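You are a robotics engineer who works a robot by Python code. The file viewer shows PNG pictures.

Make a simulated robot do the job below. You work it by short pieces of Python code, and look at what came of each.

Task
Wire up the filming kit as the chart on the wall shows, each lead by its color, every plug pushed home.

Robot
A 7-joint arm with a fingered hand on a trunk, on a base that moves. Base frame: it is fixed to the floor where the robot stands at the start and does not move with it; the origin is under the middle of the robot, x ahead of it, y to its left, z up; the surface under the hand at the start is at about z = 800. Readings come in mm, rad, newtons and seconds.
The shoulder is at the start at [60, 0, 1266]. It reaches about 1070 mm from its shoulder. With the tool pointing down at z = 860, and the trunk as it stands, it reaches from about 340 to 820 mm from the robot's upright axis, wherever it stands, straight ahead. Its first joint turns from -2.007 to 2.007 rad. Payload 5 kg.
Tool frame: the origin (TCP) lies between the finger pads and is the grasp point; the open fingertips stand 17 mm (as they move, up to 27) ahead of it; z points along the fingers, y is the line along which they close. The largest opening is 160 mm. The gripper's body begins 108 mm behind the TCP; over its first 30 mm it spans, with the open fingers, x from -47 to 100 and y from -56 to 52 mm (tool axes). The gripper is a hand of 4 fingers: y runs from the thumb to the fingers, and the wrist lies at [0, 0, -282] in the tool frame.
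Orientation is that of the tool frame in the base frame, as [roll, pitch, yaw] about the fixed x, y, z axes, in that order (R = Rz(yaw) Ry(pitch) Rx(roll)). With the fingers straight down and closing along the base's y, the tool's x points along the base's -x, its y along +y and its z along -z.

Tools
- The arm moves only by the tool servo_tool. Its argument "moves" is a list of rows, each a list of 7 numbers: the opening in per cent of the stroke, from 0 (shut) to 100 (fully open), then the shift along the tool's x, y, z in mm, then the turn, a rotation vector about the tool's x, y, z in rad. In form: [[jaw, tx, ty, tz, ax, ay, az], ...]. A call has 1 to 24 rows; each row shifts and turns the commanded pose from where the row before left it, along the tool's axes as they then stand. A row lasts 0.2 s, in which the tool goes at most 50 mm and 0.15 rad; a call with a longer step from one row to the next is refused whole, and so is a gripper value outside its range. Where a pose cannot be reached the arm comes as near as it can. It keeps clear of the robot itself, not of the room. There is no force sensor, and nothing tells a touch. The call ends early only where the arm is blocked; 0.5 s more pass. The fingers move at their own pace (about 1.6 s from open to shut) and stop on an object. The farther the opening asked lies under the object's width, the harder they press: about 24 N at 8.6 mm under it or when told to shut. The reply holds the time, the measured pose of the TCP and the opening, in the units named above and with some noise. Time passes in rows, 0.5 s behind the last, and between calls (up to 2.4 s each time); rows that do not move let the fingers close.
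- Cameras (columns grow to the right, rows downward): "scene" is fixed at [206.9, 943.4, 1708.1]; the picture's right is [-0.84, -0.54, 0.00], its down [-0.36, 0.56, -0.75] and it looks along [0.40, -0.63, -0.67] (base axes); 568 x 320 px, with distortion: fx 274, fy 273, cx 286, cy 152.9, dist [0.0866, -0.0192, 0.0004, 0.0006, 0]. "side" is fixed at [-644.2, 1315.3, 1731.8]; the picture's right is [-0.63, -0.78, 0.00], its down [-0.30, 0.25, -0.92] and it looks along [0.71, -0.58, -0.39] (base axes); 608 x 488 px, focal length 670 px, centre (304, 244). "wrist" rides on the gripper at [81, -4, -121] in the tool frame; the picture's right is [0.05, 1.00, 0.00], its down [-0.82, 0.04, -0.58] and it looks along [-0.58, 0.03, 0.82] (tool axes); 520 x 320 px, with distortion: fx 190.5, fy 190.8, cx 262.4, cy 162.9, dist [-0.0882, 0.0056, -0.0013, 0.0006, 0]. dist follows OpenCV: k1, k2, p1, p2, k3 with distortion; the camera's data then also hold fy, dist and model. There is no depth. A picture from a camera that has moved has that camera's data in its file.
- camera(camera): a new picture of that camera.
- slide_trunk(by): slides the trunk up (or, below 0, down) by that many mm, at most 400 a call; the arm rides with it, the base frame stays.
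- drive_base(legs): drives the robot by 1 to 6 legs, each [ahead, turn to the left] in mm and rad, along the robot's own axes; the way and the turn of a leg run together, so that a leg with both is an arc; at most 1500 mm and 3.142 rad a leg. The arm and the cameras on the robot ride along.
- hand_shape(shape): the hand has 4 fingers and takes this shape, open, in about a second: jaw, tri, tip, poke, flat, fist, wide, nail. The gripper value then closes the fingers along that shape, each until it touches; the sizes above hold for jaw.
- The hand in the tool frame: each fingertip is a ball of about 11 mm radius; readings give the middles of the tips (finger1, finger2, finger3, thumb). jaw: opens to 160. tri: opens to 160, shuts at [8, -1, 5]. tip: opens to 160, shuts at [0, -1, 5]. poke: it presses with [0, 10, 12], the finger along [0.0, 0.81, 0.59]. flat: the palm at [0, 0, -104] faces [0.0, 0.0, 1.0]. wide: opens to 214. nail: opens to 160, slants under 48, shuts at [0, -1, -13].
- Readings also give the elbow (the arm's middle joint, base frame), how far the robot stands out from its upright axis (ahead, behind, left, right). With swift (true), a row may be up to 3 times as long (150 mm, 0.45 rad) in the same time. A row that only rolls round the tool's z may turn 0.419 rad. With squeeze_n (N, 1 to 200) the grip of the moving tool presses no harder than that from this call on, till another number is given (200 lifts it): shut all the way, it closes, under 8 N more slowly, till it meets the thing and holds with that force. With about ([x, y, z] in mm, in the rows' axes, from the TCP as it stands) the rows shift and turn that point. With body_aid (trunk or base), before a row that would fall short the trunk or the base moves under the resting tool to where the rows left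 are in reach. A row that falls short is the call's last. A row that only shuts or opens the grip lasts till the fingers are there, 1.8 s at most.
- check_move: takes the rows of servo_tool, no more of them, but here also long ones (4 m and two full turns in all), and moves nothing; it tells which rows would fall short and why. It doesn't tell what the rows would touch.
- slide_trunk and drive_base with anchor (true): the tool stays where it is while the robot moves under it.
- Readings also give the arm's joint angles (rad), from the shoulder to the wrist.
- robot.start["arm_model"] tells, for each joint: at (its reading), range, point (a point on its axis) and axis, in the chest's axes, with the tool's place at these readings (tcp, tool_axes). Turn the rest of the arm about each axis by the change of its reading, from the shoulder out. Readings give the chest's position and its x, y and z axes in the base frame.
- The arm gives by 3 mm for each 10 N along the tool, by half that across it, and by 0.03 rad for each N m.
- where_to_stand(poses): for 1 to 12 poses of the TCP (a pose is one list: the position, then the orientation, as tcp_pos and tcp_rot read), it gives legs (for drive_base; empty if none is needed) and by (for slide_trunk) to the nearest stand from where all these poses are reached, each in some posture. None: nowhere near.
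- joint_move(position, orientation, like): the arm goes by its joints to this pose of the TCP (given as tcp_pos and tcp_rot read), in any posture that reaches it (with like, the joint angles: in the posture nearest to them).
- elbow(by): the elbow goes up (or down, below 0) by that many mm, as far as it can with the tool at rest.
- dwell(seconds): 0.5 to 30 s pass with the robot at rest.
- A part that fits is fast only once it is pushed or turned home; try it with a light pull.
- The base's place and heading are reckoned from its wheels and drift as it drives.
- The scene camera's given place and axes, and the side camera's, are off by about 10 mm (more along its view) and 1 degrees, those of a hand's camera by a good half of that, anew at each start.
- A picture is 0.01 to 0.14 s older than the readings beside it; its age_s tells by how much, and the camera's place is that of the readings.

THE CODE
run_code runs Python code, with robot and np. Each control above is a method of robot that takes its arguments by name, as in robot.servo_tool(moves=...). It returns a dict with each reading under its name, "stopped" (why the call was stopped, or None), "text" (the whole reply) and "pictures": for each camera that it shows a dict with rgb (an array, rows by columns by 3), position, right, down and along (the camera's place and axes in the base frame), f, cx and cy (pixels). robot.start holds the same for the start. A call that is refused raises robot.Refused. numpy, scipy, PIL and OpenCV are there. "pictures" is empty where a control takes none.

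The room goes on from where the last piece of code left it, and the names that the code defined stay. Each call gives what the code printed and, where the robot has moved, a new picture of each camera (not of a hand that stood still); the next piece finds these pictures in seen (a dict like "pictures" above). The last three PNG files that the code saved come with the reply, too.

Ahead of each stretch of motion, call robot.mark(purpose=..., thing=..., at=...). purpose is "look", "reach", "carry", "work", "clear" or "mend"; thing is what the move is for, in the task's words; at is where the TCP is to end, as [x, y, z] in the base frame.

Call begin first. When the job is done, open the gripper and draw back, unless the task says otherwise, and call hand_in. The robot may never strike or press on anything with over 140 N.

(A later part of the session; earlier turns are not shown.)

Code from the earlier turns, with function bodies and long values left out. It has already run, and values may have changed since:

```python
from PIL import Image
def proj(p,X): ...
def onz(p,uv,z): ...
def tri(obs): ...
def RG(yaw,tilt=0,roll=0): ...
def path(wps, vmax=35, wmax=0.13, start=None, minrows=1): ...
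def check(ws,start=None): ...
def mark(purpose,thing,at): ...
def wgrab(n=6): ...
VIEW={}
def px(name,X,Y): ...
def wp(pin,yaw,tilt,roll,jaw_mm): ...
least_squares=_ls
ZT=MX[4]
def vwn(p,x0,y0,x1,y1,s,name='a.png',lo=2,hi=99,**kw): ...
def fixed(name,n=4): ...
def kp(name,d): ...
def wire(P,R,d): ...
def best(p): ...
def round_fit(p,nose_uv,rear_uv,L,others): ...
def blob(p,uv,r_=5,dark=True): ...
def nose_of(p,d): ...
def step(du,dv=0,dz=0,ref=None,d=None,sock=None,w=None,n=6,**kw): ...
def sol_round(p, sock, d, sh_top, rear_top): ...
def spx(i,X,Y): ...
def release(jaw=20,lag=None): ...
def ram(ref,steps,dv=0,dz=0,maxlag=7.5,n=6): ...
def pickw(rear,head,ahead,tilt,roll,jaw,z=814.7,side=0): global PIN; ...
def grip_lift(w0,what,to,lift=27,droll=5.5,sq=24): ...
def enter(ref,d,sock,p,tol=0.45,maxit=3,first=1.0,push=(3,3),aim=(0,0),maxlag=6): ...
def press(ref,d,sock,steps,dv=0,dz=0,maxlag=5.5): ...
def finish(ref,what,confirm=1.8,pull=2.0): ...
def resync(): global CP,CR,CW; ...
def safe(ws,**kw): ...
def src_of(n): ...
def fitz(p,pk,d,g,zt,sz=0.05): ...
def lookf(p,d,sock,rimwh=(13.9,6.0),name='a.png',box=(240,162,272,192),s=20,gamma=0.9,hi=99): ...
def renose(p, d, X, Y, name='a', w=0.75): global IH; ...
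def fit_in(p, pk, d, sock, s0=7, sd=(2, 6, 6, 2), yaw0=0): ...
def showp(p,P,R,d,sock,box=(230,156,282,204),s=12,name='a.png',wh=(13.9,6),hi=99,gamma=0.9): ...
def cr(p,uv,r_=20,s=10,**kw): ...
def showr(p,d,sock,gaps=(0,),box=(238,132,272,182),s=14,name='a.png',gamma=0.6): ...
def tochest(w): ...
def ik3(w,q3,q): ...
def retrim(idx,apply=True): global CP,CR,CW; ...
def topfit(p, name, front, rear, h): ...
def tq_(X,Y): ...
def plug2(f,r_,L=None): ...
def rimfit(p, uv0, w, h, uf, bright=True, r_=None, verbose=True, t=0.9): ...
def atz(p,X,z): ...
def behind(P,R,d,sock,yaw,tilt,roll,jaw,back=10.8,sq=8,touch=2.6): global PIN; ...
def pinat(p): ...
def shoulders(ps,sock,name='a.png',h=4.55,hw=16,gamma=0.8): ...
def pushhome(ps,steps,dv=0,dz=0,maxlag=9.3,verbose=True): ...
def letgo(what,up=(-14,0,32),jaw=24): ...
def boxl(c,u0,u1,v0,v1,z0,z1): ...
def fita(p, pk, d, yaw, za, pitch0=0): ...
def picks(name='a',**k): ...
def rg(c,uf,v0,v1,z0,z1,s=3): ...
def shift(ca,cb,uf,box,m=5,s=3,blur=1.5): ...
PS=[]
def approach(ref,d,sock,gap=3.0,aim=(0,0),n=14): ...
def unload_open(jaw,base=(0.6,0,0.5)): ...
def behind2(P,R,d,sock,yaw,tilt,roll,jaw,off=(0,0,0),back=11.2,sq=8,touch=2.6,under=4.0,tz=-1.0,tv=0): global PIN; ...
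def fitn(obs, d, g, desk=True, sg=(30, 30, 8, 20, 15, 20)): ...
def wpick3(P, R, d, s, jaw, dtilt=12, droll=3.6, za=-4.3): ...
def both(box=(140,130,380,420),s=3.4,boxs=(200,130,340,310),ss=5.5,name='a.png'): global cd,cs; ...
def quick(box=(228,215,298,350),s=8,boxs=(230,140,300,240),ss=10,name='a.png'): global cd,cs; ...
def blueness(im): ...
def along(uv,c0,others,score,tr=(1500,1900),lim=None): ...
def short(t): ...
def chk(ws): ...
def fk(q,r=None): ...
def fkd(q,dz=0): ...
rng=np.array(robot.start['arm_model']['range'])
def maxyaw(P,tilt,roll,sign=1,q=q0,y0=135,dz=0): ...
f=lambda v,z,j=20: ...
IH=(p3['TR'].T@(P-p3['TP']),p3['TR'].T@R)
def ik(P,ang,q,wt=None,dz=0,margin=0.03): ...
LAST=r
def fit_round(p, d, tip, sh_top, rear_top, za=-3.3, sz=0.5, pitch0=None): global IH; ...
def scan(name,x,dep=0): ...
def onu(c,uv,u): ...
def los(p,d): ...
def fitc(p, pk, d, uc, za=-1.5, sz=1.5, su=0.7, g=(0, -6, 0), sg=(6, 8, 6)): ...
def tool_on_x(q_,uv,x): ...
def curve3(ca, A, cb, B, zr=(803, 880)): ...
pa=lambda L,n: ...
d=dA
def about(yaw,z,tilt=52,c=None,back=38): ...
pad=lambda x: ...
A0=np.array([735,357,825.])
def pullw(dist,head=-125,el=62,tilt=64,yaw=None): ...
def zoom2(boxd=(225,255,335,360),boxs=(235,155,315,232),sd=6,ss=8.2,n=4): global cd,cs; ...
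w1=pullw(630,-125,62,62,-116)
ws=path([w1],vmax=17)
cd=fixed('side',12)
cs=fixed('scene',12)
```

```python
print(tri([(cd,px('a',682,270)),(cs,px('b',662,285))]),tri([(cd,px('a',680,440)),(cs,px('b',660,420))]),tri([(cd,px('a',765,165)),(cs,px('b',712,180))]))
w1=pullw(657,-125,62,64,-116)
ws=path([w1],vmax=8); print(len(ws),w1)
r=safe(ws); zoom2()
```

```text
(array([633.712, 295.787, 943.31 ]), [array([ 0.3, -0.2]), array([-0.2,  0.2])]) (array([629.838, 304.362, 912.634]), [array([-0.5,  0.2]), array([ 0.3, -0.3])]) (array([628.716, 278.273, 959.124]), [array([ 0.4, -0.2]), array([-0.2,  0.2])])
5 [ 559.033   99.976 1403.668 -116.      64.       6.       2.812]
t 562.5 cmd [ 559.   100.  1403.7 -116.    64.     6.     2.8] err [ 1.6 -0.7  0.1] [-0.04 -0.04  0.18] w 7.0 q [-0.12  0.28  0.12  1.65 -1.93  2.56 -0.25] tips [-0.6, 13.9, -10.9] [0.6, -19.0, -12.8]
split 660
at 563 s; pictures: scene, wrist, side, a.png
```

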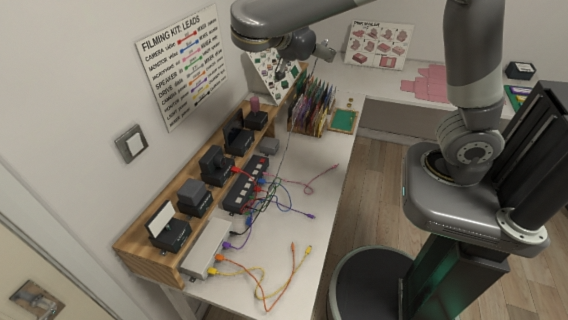

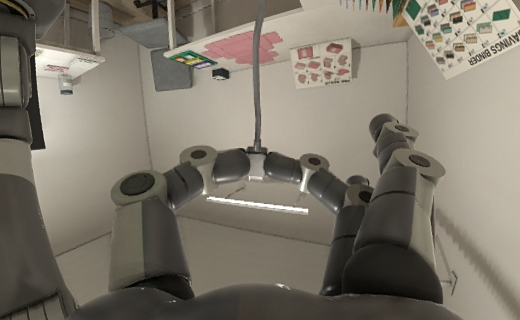

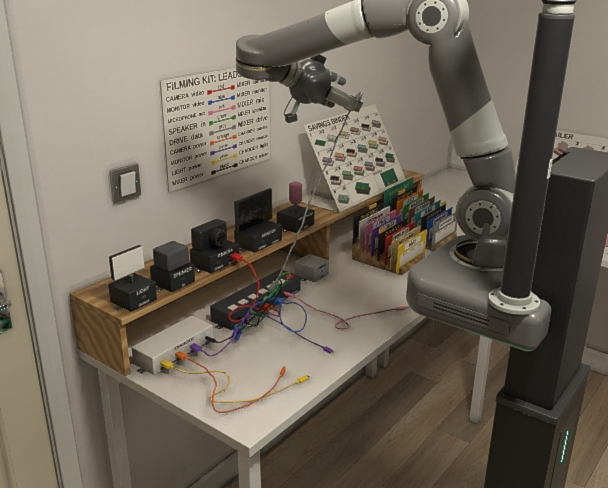

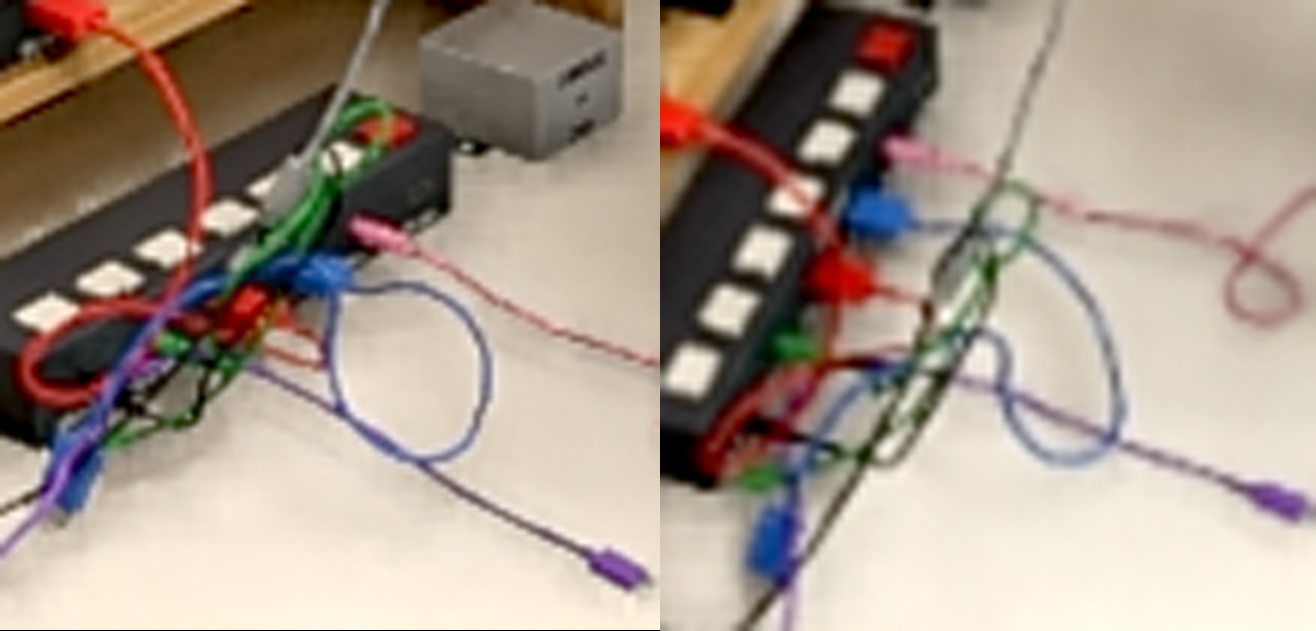

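```python
cd=fixed('side',12); cs=fixed('scene',12)
a=vwn(cd,236,264,310,336,13,'a.png',flip=False,gamma=0.6)
a=vwn(cs,244,168,298,226,16,'b.png',flip=False,gamma=0.7)
```

```text
at 563 s; pictures: a.png, b.png
```

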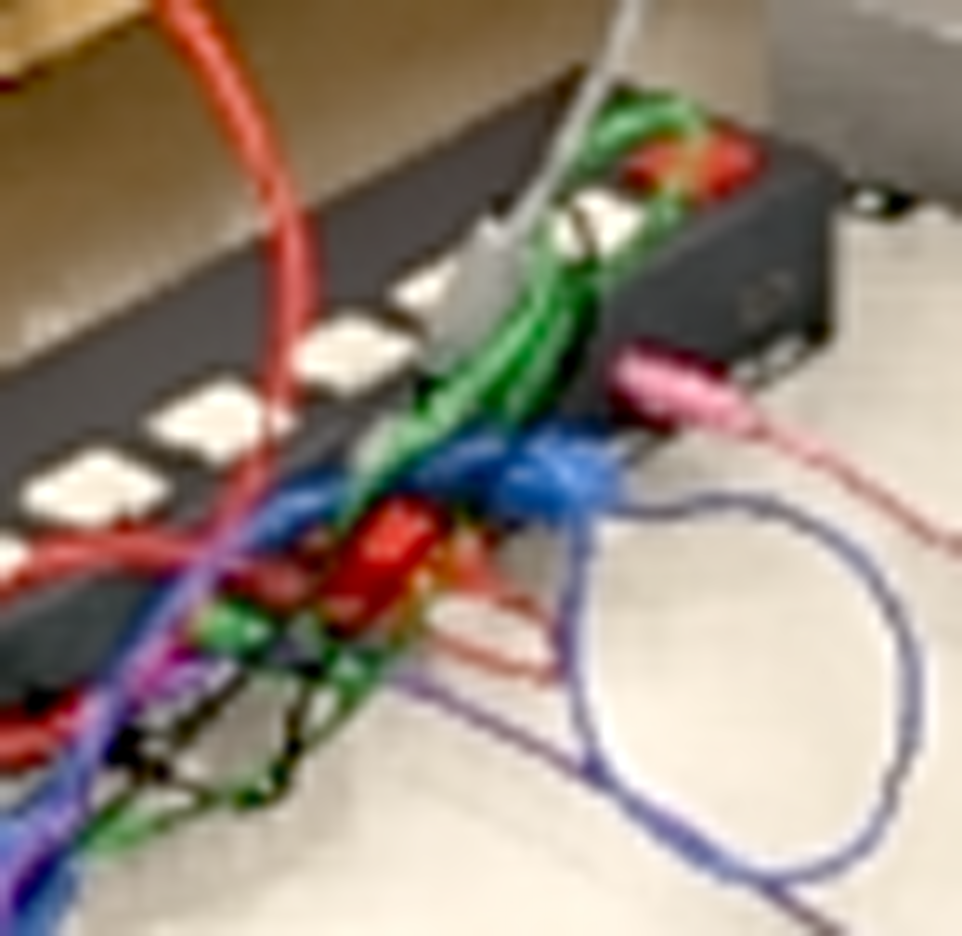

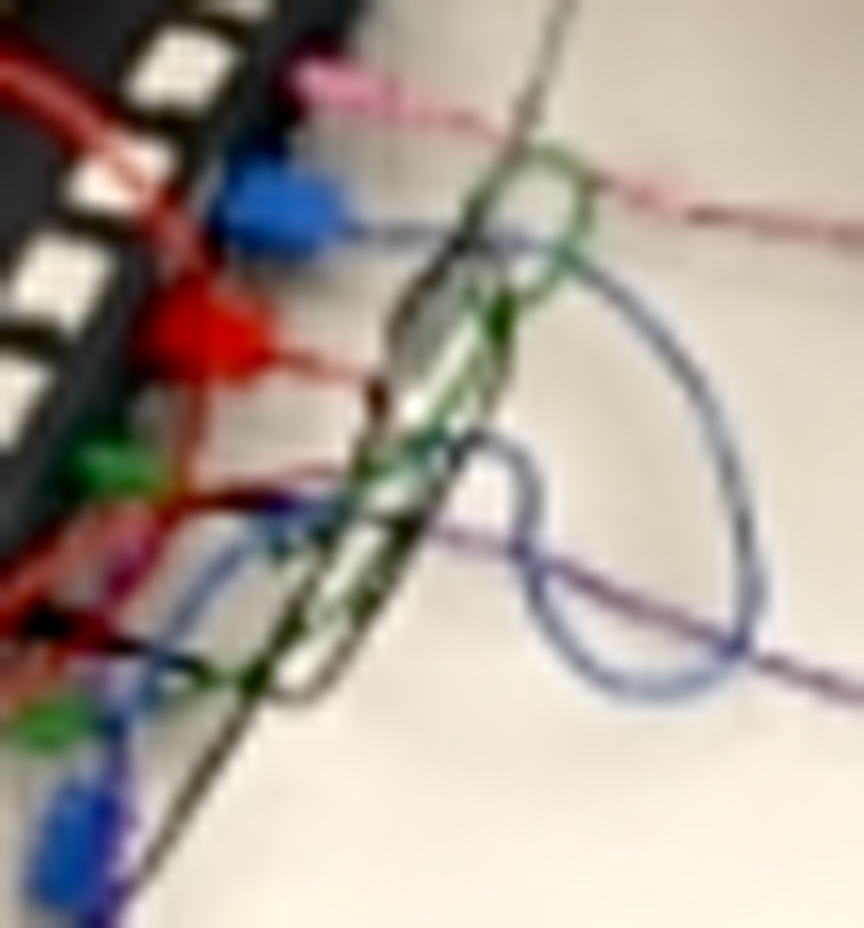

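```python
w1=pullw(675,-125,62,66,-116)
ws=path([w1],vmax=6); print(len(ws),w1)
r=safe(ws); zoom2(boxd=(225,240,345,360),boxs=(235,145,320,232),sd=5.5,ss=7.6)
```

```text
5 [ 554.149   93.008 1419.684 -116.      66.       6.       2.812]
t 564.0 cmd [ 554.1   93.  1419.7 -116.    66.     6.     2.8] err [ 1.7 -0.4  0.5] [ 0.12 -0.28 -0.07] w 7.0 q [-0.16  0.27  0.08  1.64 -1.99  2.61 -0.32] tips [-0.6, 13.9, -10.9] [0.6, -19.0, -12.8]
split 660
at 564 s; pictures: scene, wrist, side, a.png
```

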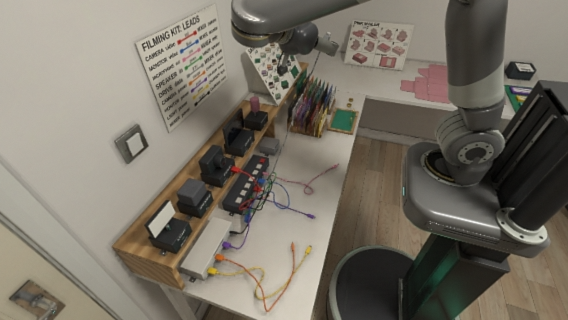

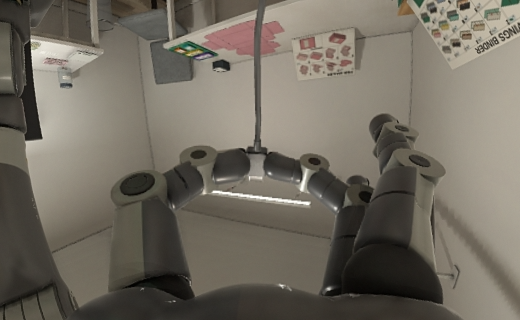

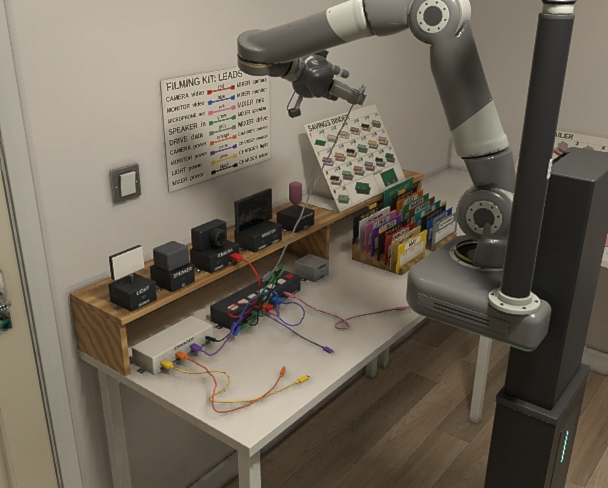

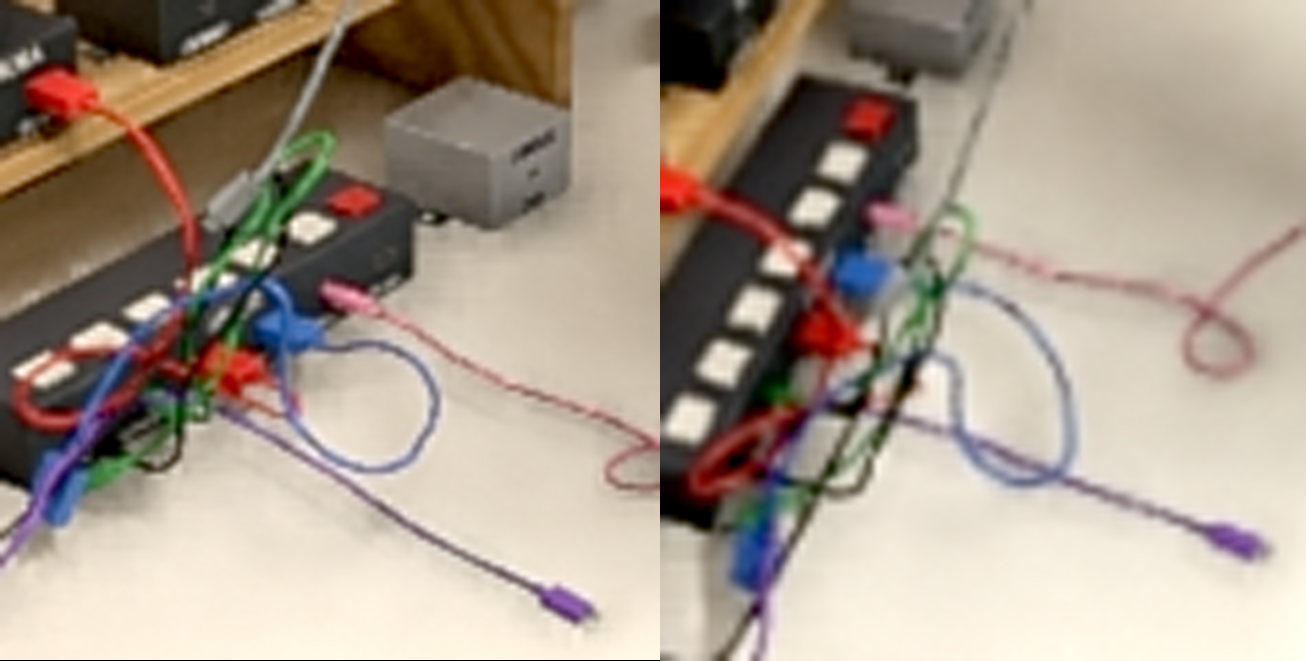

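```python
cd=fixed('side',12); cs=fixed('scene',12)
a=vwn(cd,232,236,310,336,10,'a.png',flip=False,gamma=0.6)
a=vwn(cs,238,160,298,230,14,'b.png',flip=False,gamma=0.7)
a=vwn(cd,230,80,390,290,4.5,'c.png',flip=False,gamma=0.7)
```

```text
at 564 s; pictures: a.png, b.png, c.png
```

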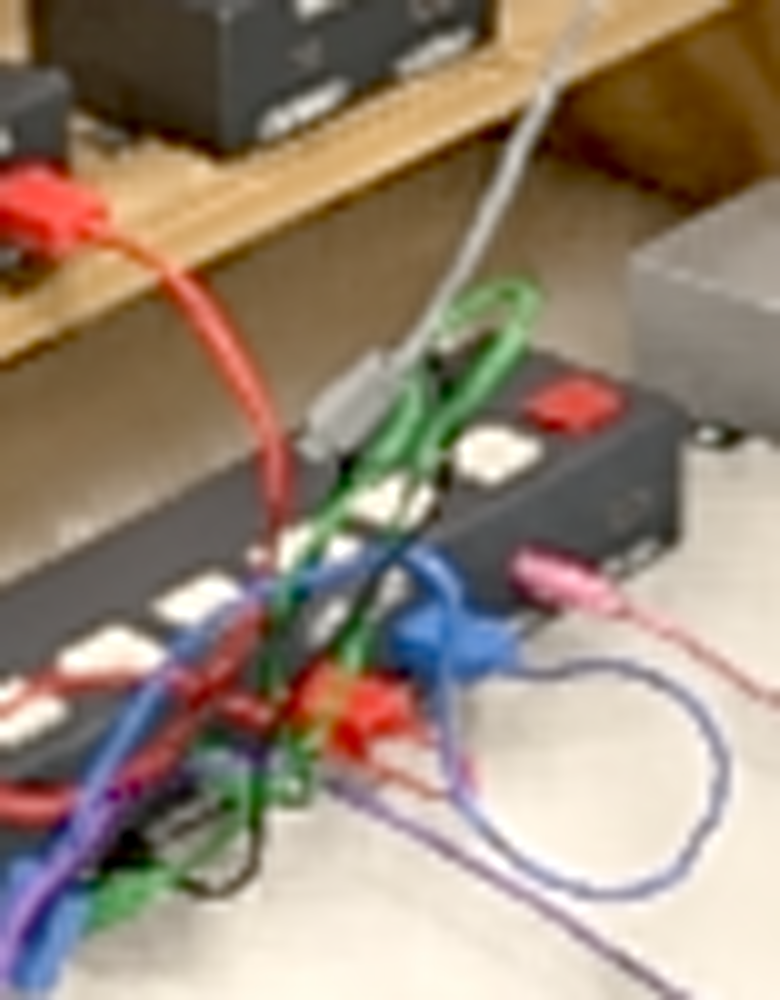

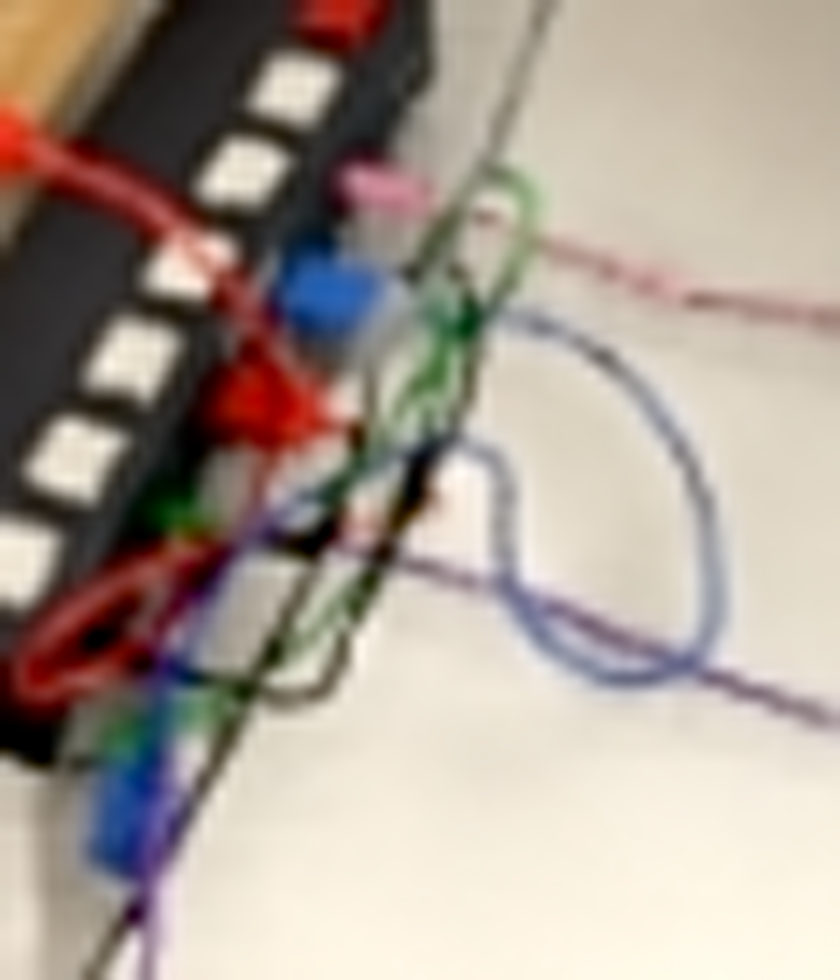

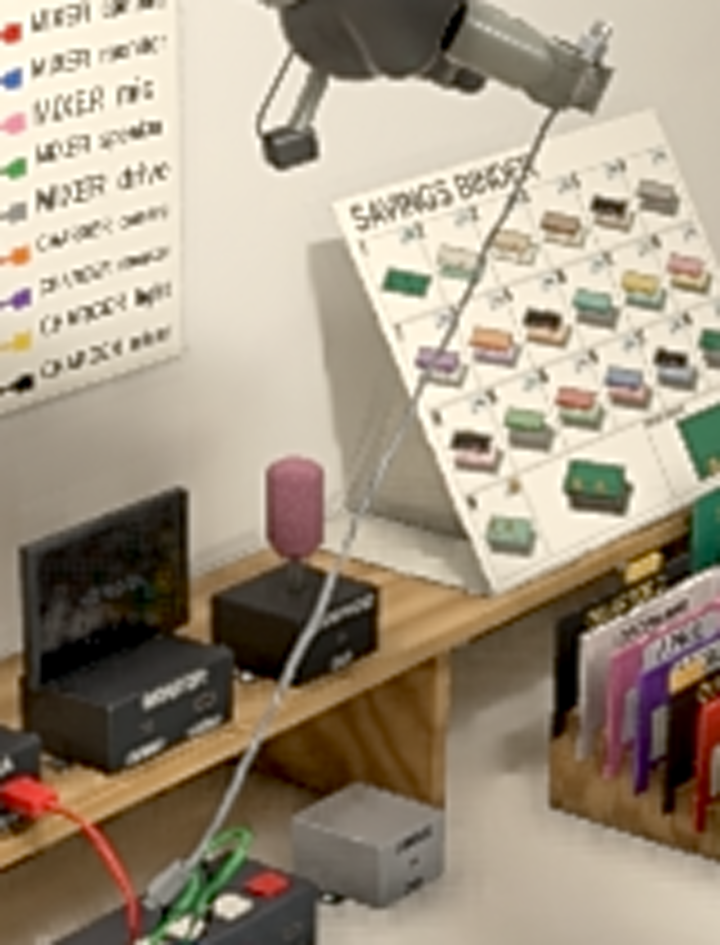

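```python
print(tri([(cd,px('a',385,372)),(cs,px('b',400,295))]))
w1=pullw(695,-127,60.5,66,-118)
ws=path([w1],vmax=8); print(len(ws),w1)
r=safe(ws); zoom2(boxd=(225,230,345,350),boxs=(235,140,320,227),sd=5.5,ss=7.6)
```

```text
(array([677.039, 278.282, 983.768]), [array([-0.3,  0.1]), array([ 0.2, -0.1])])
5 [ 529.795   79.242 1428.591 -118.      66.       6.       2.812]
t 565.6 cmd [ 529.8   79.2 1428.6 -118.    66.     6.     2.8] err [ 0.1 -2.   2. ] [ 0.04 -0.28  0.09] w 7.1 q [-0.14  0.21  0.06  1.7  -1.99  2.61 -0.33] tips [-0.6, 13.9, -10.9] [0.6, -19.0, -12.8]
split 660
at 566 s; pictures: scene, wrist, side, a.png
```

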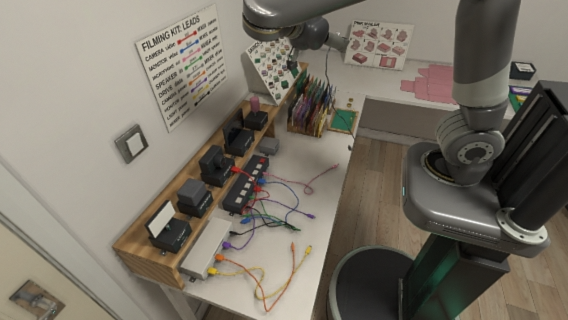

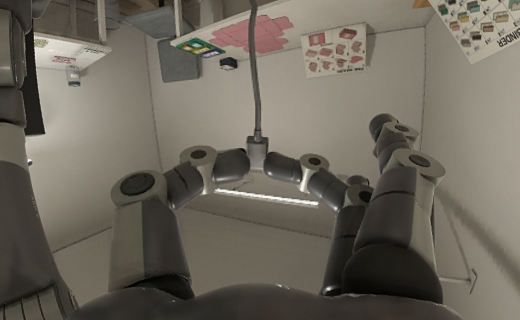

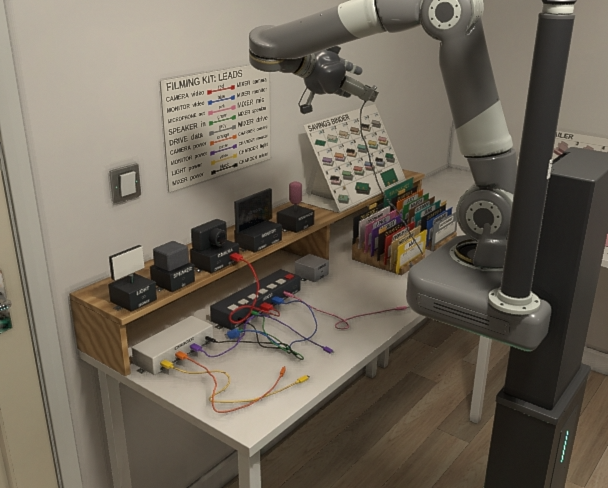

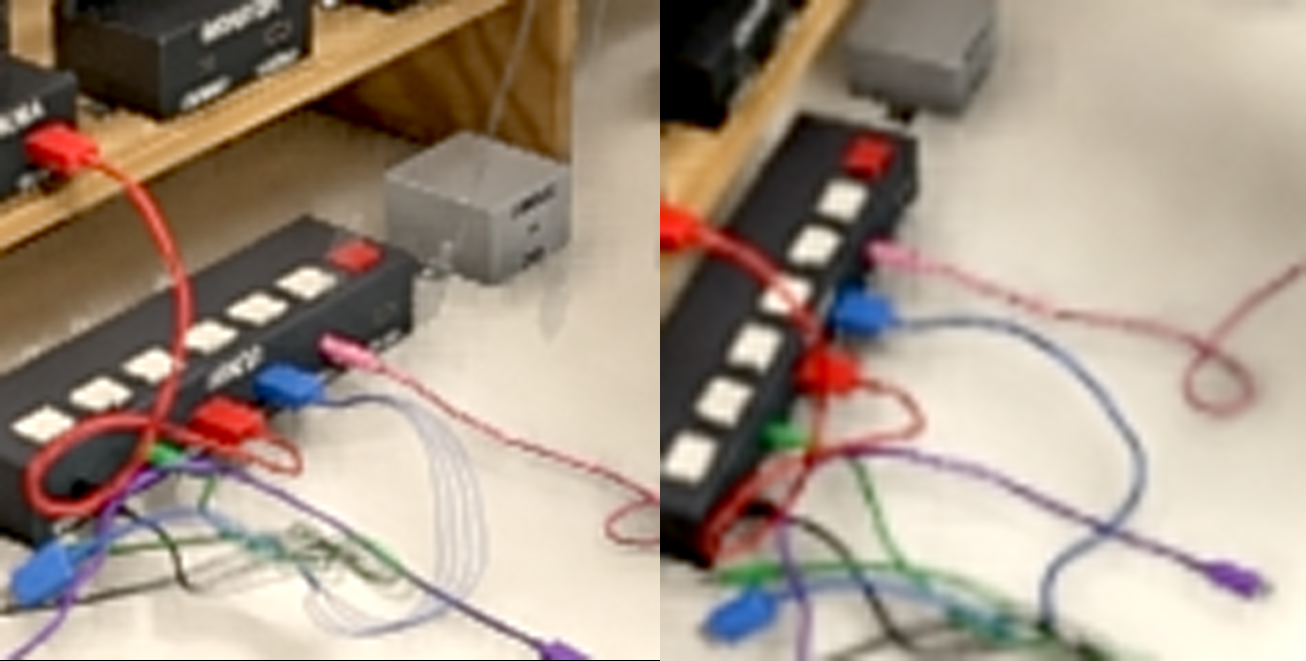

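```python
p=wgrab(6); PS.append(p)
vwn(p,232,122,284,188,14,'a.png',gamma=0.8)
print(VIEW['a'],IH)
```

```text
(232, 122, 14, 728, 924, True) (array([-18.896,  -2.761,  -0.344]), array([[-0.994,  0.013, -0.108],
       [ 0.007,  0.998,  0.056],
       [ 0.109,  0.055, -0.993]]))
at 569 s; pictures: a.png
```

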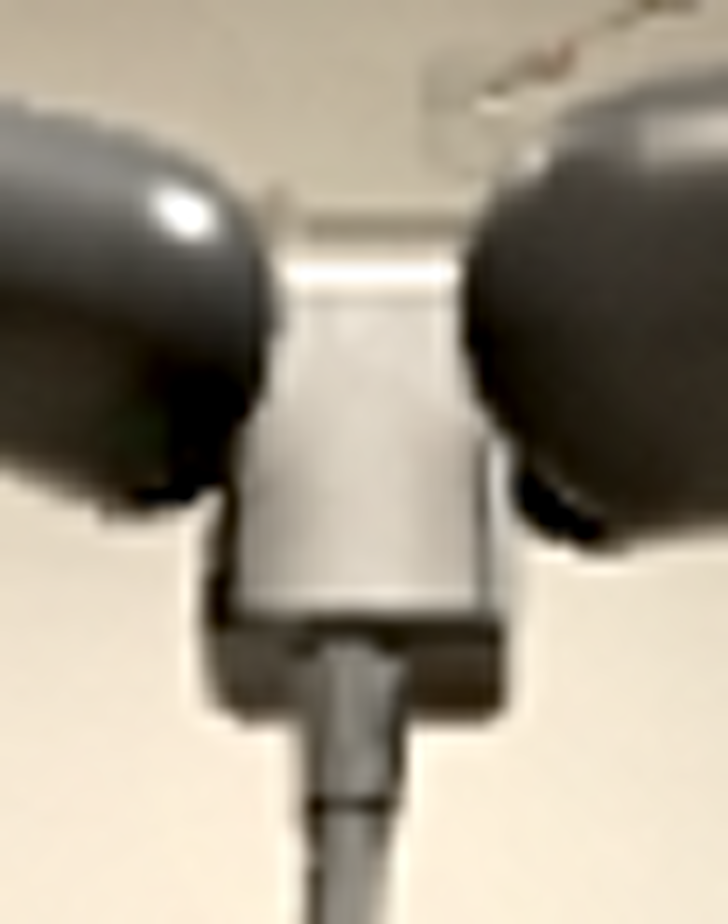

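```python
def fith(p,pk,d,za=-2.2,sz=0.3,rel=(0,13,6),sg=(12,12,12)):
    # in-hand fit in the tool's frame; rel = the hand's yaw, tilt, roll when the plug is level
    global IH
    c=best(p); TP,TR=p['TP'],p['TR']
    def f(y):
        R=RG(*y[3:6]).T; dd=d.copy(); dd[1]+=y[6]; dd[4]+=y[6]; t=y[:3]; a=R[:,0]
        return np.r_[((t-a*t[0]/a[0])[2]-za)/sz,y[6]/1,(y[3:6]-rel)/np.array(sg),np.concatenate([(proj(c,TP+TR@(t+R@kp(k,dd)))-uv)/0.3 for k,uv in pk.items()])]
    o=least_squares(f,np.r_[-15,-2,0,rel,0]); IH=(o.x[:3].copy(),RG(*o.x[3:6]).T)
    print('shoulder',IH[0].round(2),'nose',(IH[0]+IH[1]@[d[3]+d[6],0,0]).round(2),'hand ang',o.x[3:6].round(1),'cost',round(o.cost,1),'fat',o.x[6].round(2),o.fun[5:].round(1)); return o.x
pk=picks('a',rlt=(225,615),rrt=(497,615),rlb=(212,712),rrb=(505,712),tlt=(295,222),trt=(455,222))
y=fith(p,pk,d)
c=best(p); P,R=p['TP']+p['TR']@IH[0],p['TR']@IH[1]
a=vwn(p,232,122,284,188,12,None,gamma=0.8); b=vwn(p,232,122,284,188,12,None,gamma=0.8,lines=[(proj(c,l),(0,255,0)) for l in wire(P,R,d)])
Image.fromarray(np.hstack([a,b])).save('b.png'); print(p['tips'])
```

```text
shoulder [-7.36 -1.8  -0.61] nose [-16.15  -1.67   1.31] hand ang [-0.8 12.3  2.9] cost 12.0 fat -1.48 [ 1.8  0.5 -0.9 -0.3 -3.   0.4  1.8 -0.5  1.7  0.  -1.3 -0.2]
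[[ 30.7  94.4   4.1]
 [ -0.6  13.9 -10.9]
 [-29.9  93.7   4.3]
 [  0.6 -19.  -12.8]]
at 569 s; pictures: b.png
```

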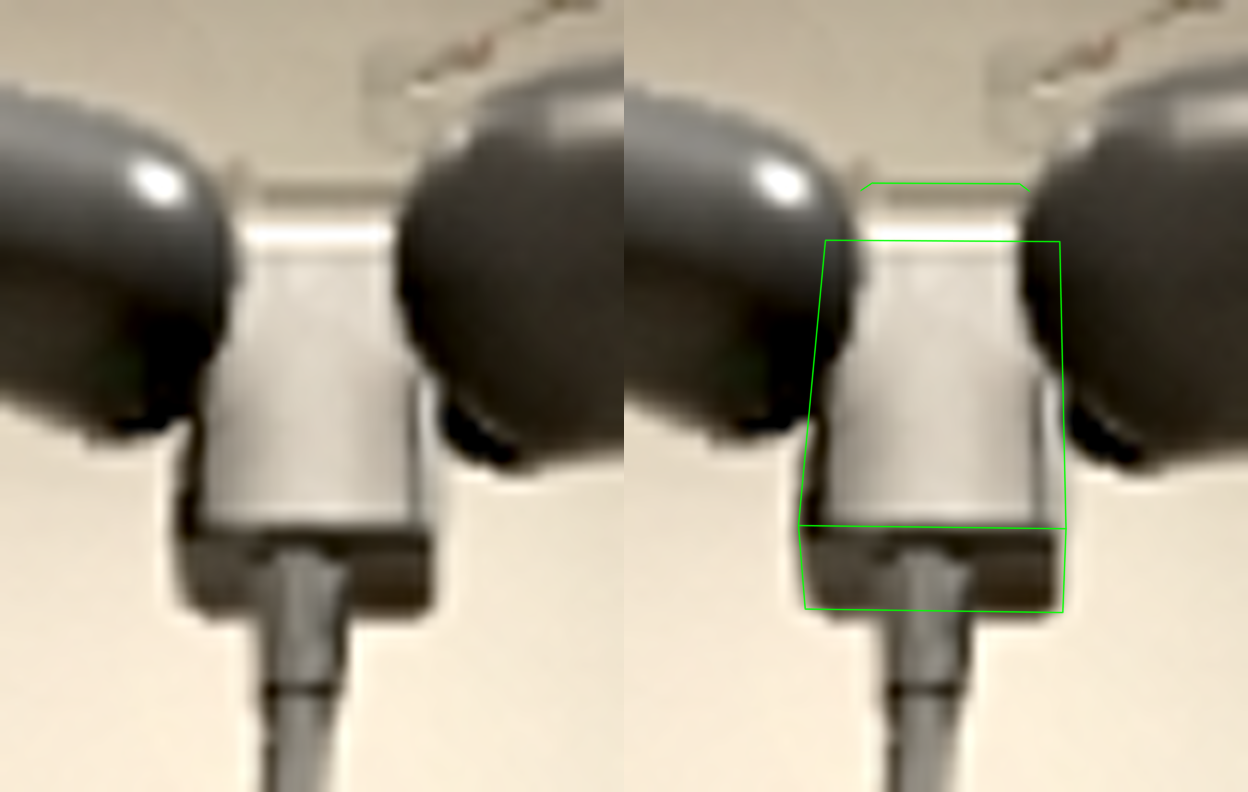

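```python
wA=wp([590,20,1420],-50,45,6,4.5); wB=wp([655,-95,1385],40,24,6,4.5)
ws=path([wA,wB],vmax=14,wmax=0.135); print(len(ws),short(check(ws)))
mark('carry','gray lead',wB)
r=safe(ws)
zoom2(boxd=(270,90,420,330),boxs=(250,30,380,200),sd=3.6,ss=5,n=1)
```

```text
23 row 10, 11, 12, 13, 14('8.0', '0.122')
would fall short: row 10, 11, 12, 13, 14, 15, 16, 17, 18, 19, 20, 21, 22, 23 (row 10: joint 2 at its end (1 is at the shoulder); short by 8.0 mm and 0.122 rad; another posture of the arm reaches the last pose; with body_aid the robot looks for a place from which the rows are in reach)
fingertips at the last pose, as now bent (base frame): [[567.0, 96.0, 1377.0], [646.0, 64.0, 1394.0], [602.0, 138.0, 1401.0], [671.0, 44.0, 1393.0]]
Traceback (most recent call last):
  File "code450", line 4, in <module>
    r=safe(ws)
  File "code147", line 7, in safe
    if not t.startswith('every'): print(t); raise RuntimeError('not in reach')
                                            ^^^^^^^^^^^^^^^^^^^^^^^^^^^^^^^^^^
RuntimeError: not in reach
at 571 s; pictures: scene, wrist, side
```

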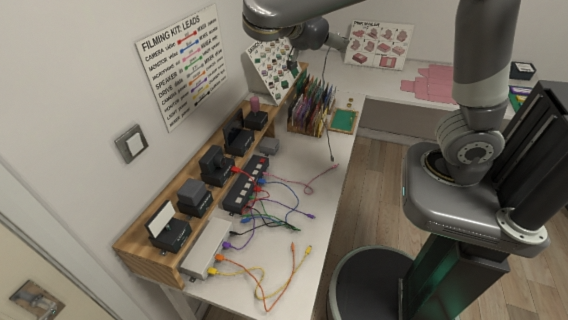

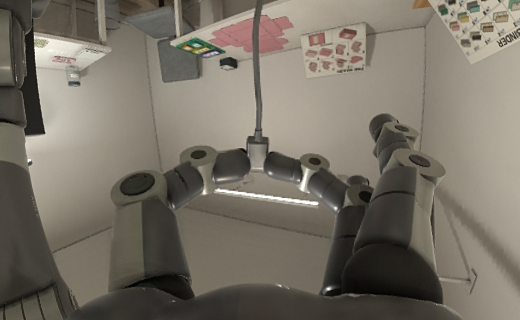

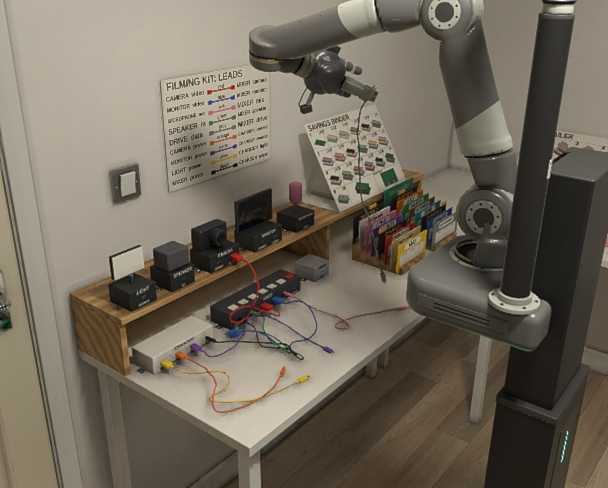

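```python
cands={
 'a':[wp([610,40,1390],-100,35,6,4.5),wp([660,-30,1370],-40,18,6,4.5),wp([665,-95,1350],30,16,6,4.5)],
 'b':[wp([640,40,1390],-90,35,6,4.5),wp([690,-30,1360],-30,20,6,4.5),wp([680,-95,1345],30,18,6,4.5)],
 'c':[wp([620,30,1380],-95,30,6,4.5),wp([660,-40,1350],-45,12,6,4.5),wp([665,-100,1340],20,12,6,4.5)],
 'd':[wp([660,50,1400],-85,45,6,4.5),wp([720,-20,1370],-30,28,6,4.5),wp([690,-95,1345],25,20,6,4.5)]}
for k,v in cands.items():
    ws=path(v,vmax=16,wmax=0.135); t=check(ws); print(k,len(ws),t[:230])
```

```text
a 25 every row is in reach
fingertips at the last pose, as now bent (base frame): [[584.0, 112.0, 1345.0], [658.0, 69.0, 1359.0], [627.0, 150.0, 1361.0], [679.0, 45.0, 1358.0]]
b 25 every row is in reach
fingertips at the last pose, as now bent (base frame): [[599.0, 116.0, 1339.0], [672.0, 72.0, 1355.0], [642.0, 153.0, 1358.0], [694.0, 49.0, 1353.0]]
c 24 every row is in reach
fingertips at the last pose, as now bent (base frame): [[595.0, 120.0, 1337.0], [661.0, 66.0, 1350.0], [644.0, 151.0, 1349.0], [678.0, 39.0, 1348.0]]
d 25 every row is in reach
fingertips at the last pose, as now bent (base frame): [[614.0, 126.0, 1338.0], [683.0, 75.0, 1355.0], [659.0, 159.0, 1359.0], [702.0, 50.0, 1353.0]]
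at 574 s; pictures: scene, wrist, side
```

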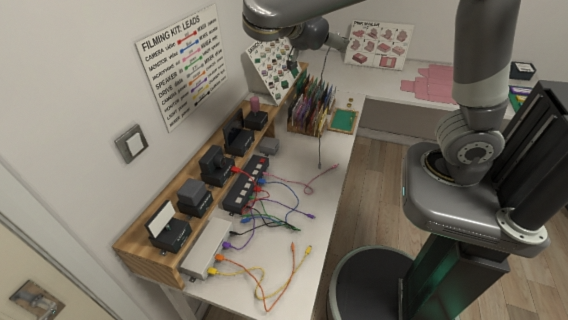

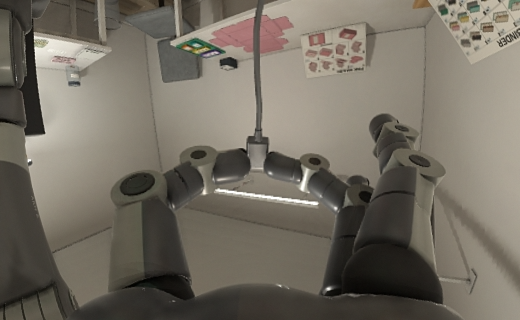

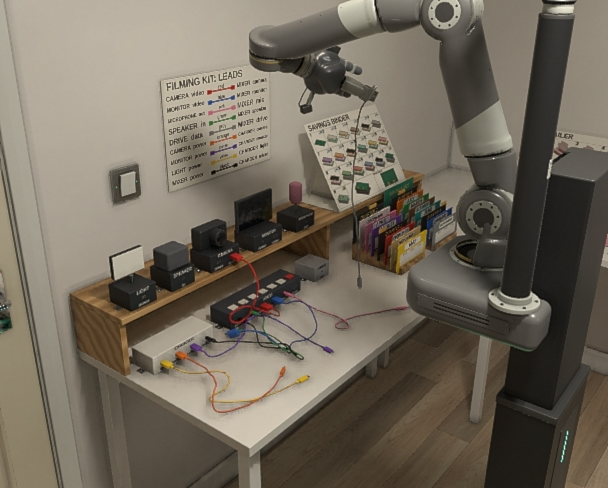

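```python
v=[wp([610,40,1390],-100,35,6,4.5),wp([662,-30,1365],-40,18,6,4.5),wp([678,-100,1325],36,18,6,4.5)]
ws=path(v,vmax=17,wmax=0.135); print(len(ws))
mark('carry','gray lead',ws[-1])
r=safe(ws)
zoom2(boxd=(270,110,420,330),boxs=(250,50,380,200),sd=4,ss=5.6,n=1)
```

```text
25
t 577.0 cmd [ 659.5  -15.9 1366.7  -52.9   19.     6.     2.8] err [ 0.6 -1.6  0.6] [-0.05 -0.23  0.11] w 7.1 q [ 0.41  0.08  0.03  1.63 -0.46  1.29 -1.32] tips [-0.6, 13.9, -10.9] [0.6, -19.0, -12.8]
t 580.2 cmd [ 677.2  -96.9 1321.6   36.    18.     6.     2.8] err [-0.3  0.2  1.1] [-0.01 -0.33 -0.22] w 7.1 q [ 1.34  0.73  1.19  1.21 -0.91  1.78 -3.  ] tips [-0.6, 13.9, -10.9] [0.6, -19.0, -12.8]
split 600
at 580 s; pictures: scene, wrist, side, a.png
```

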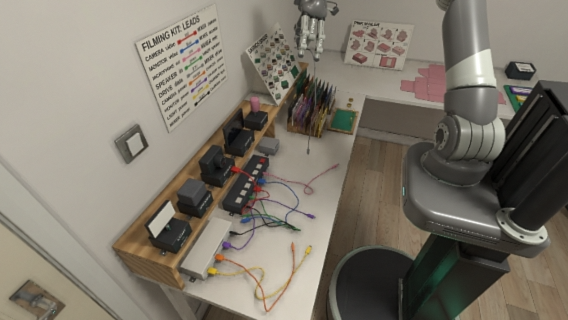

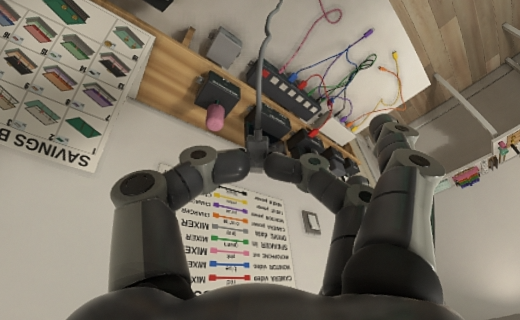

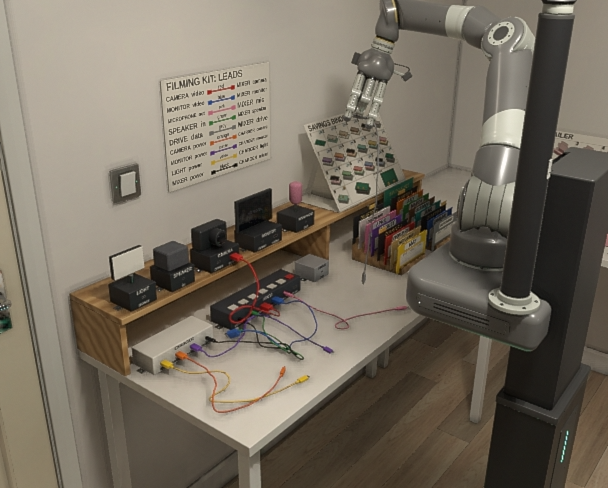

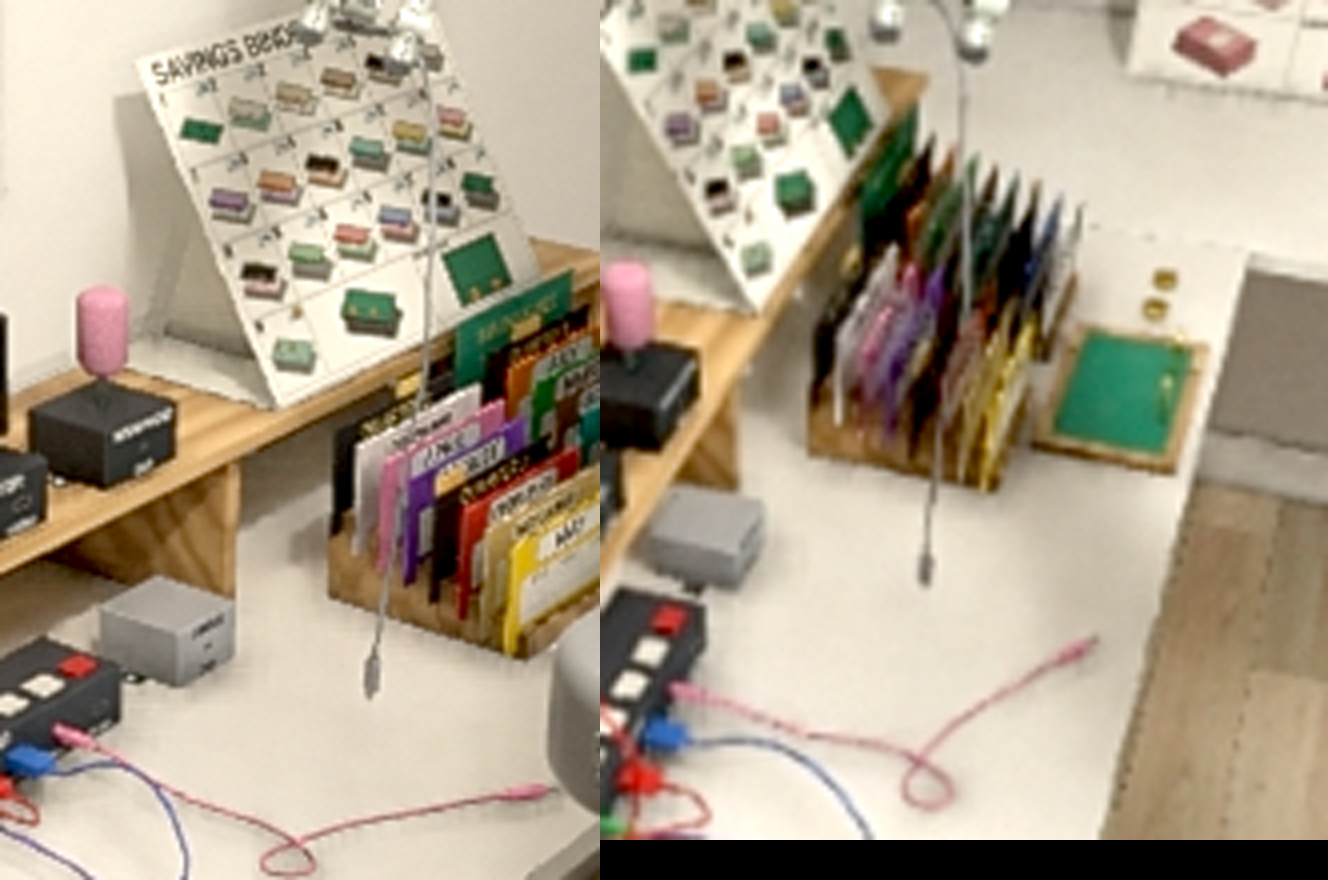

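```python
print(tri([(cd,px('d',372,697)),(cs,px('s',325,587))]))
print(onz(cs,px('s',495,637),ZT+4),onz(cs,px('s',400,690),ZT+2),onz(cs,px('s',320,760),ZT+2),onz(cs,px('s',200,735),ZT+2))
lay=[wp([668,-108,1285],36,18,6,4.5),wp([625,-75,1235],36,17,6,4.5),wp([575,-15,1130],32,16,6,4.5),wp([580,35,1010],22,15,6,4.5),wp([635,50,900],10,13,5,4.5),wp([680,50,842],6,12.5,4,4.5)]
ws=path(lay,vmax=26); print(len(ws),short(check(ws)))
```

```text
(array([608.053, -57.152, 842.81 ]), [array([ 0. , -0.1]), array([-0.,  0.])])
[464.596 -81.604 806.42 ] [526.364   3.17  804.42 ] [568.087  97.556 804.42 ] [665.037 102.442 804.42 ]
24 ok
at 583 s; pictures: scene, wrist, side
```

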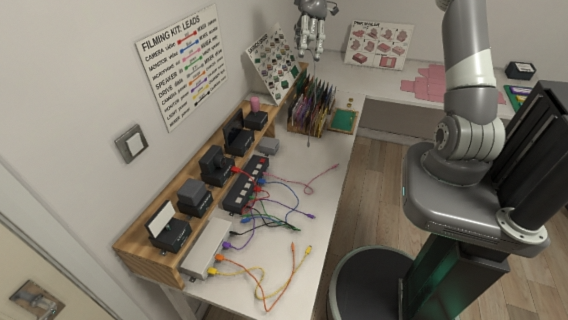

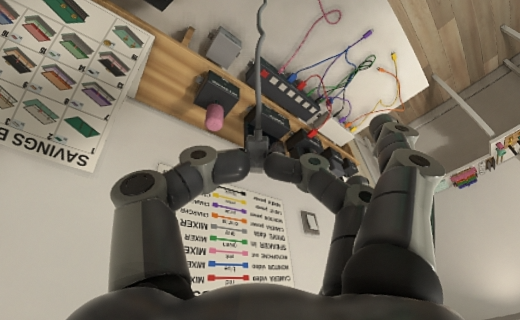

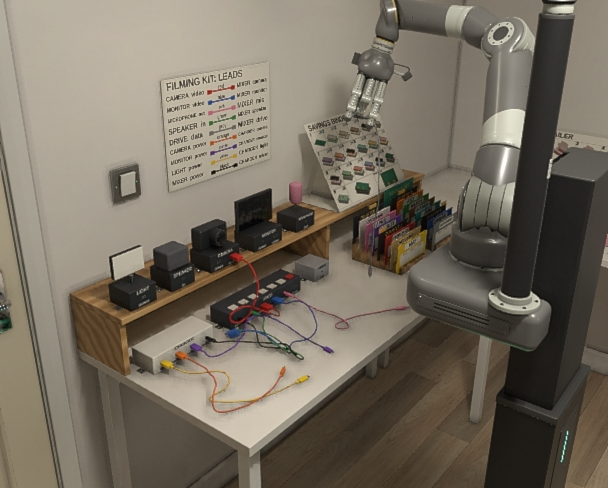

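```python
lay=[wp([706,-140,1300],36,18,6,4.5),wp([700,-140,1272],36,18,6,4.5),wp([650,-95,1225],36,17,6,4.5),wp([592,-35,1125],32,16,6,4.5)]
ws=path(lay,vmax=16); print(len(ws),short(check(ws)))
mark('carry','gray lead',ws[-1])
r=safe(ws)
zoom2(boxd=(270,150,420,340),boxs=(250,70,380,200),sd=4.4,ss=5.6,n=1)
```

```text
20 ok
t 589.1 cmd [ 591.3  -31.9 1121.5   32.    16.     6.     2.8] err [ 0.9 -2.   1.9] [-0.16  0.02  0.14] w 7.1 q [ 1.69  1.2   1.62  1.92 -1.45  1.5  -2.35] tips [-0.6, 13.9, -10.9] [0.6, -19.0, -12.8]
split 660
at 589 s; pictures: scene, wrist, side, a.png
```

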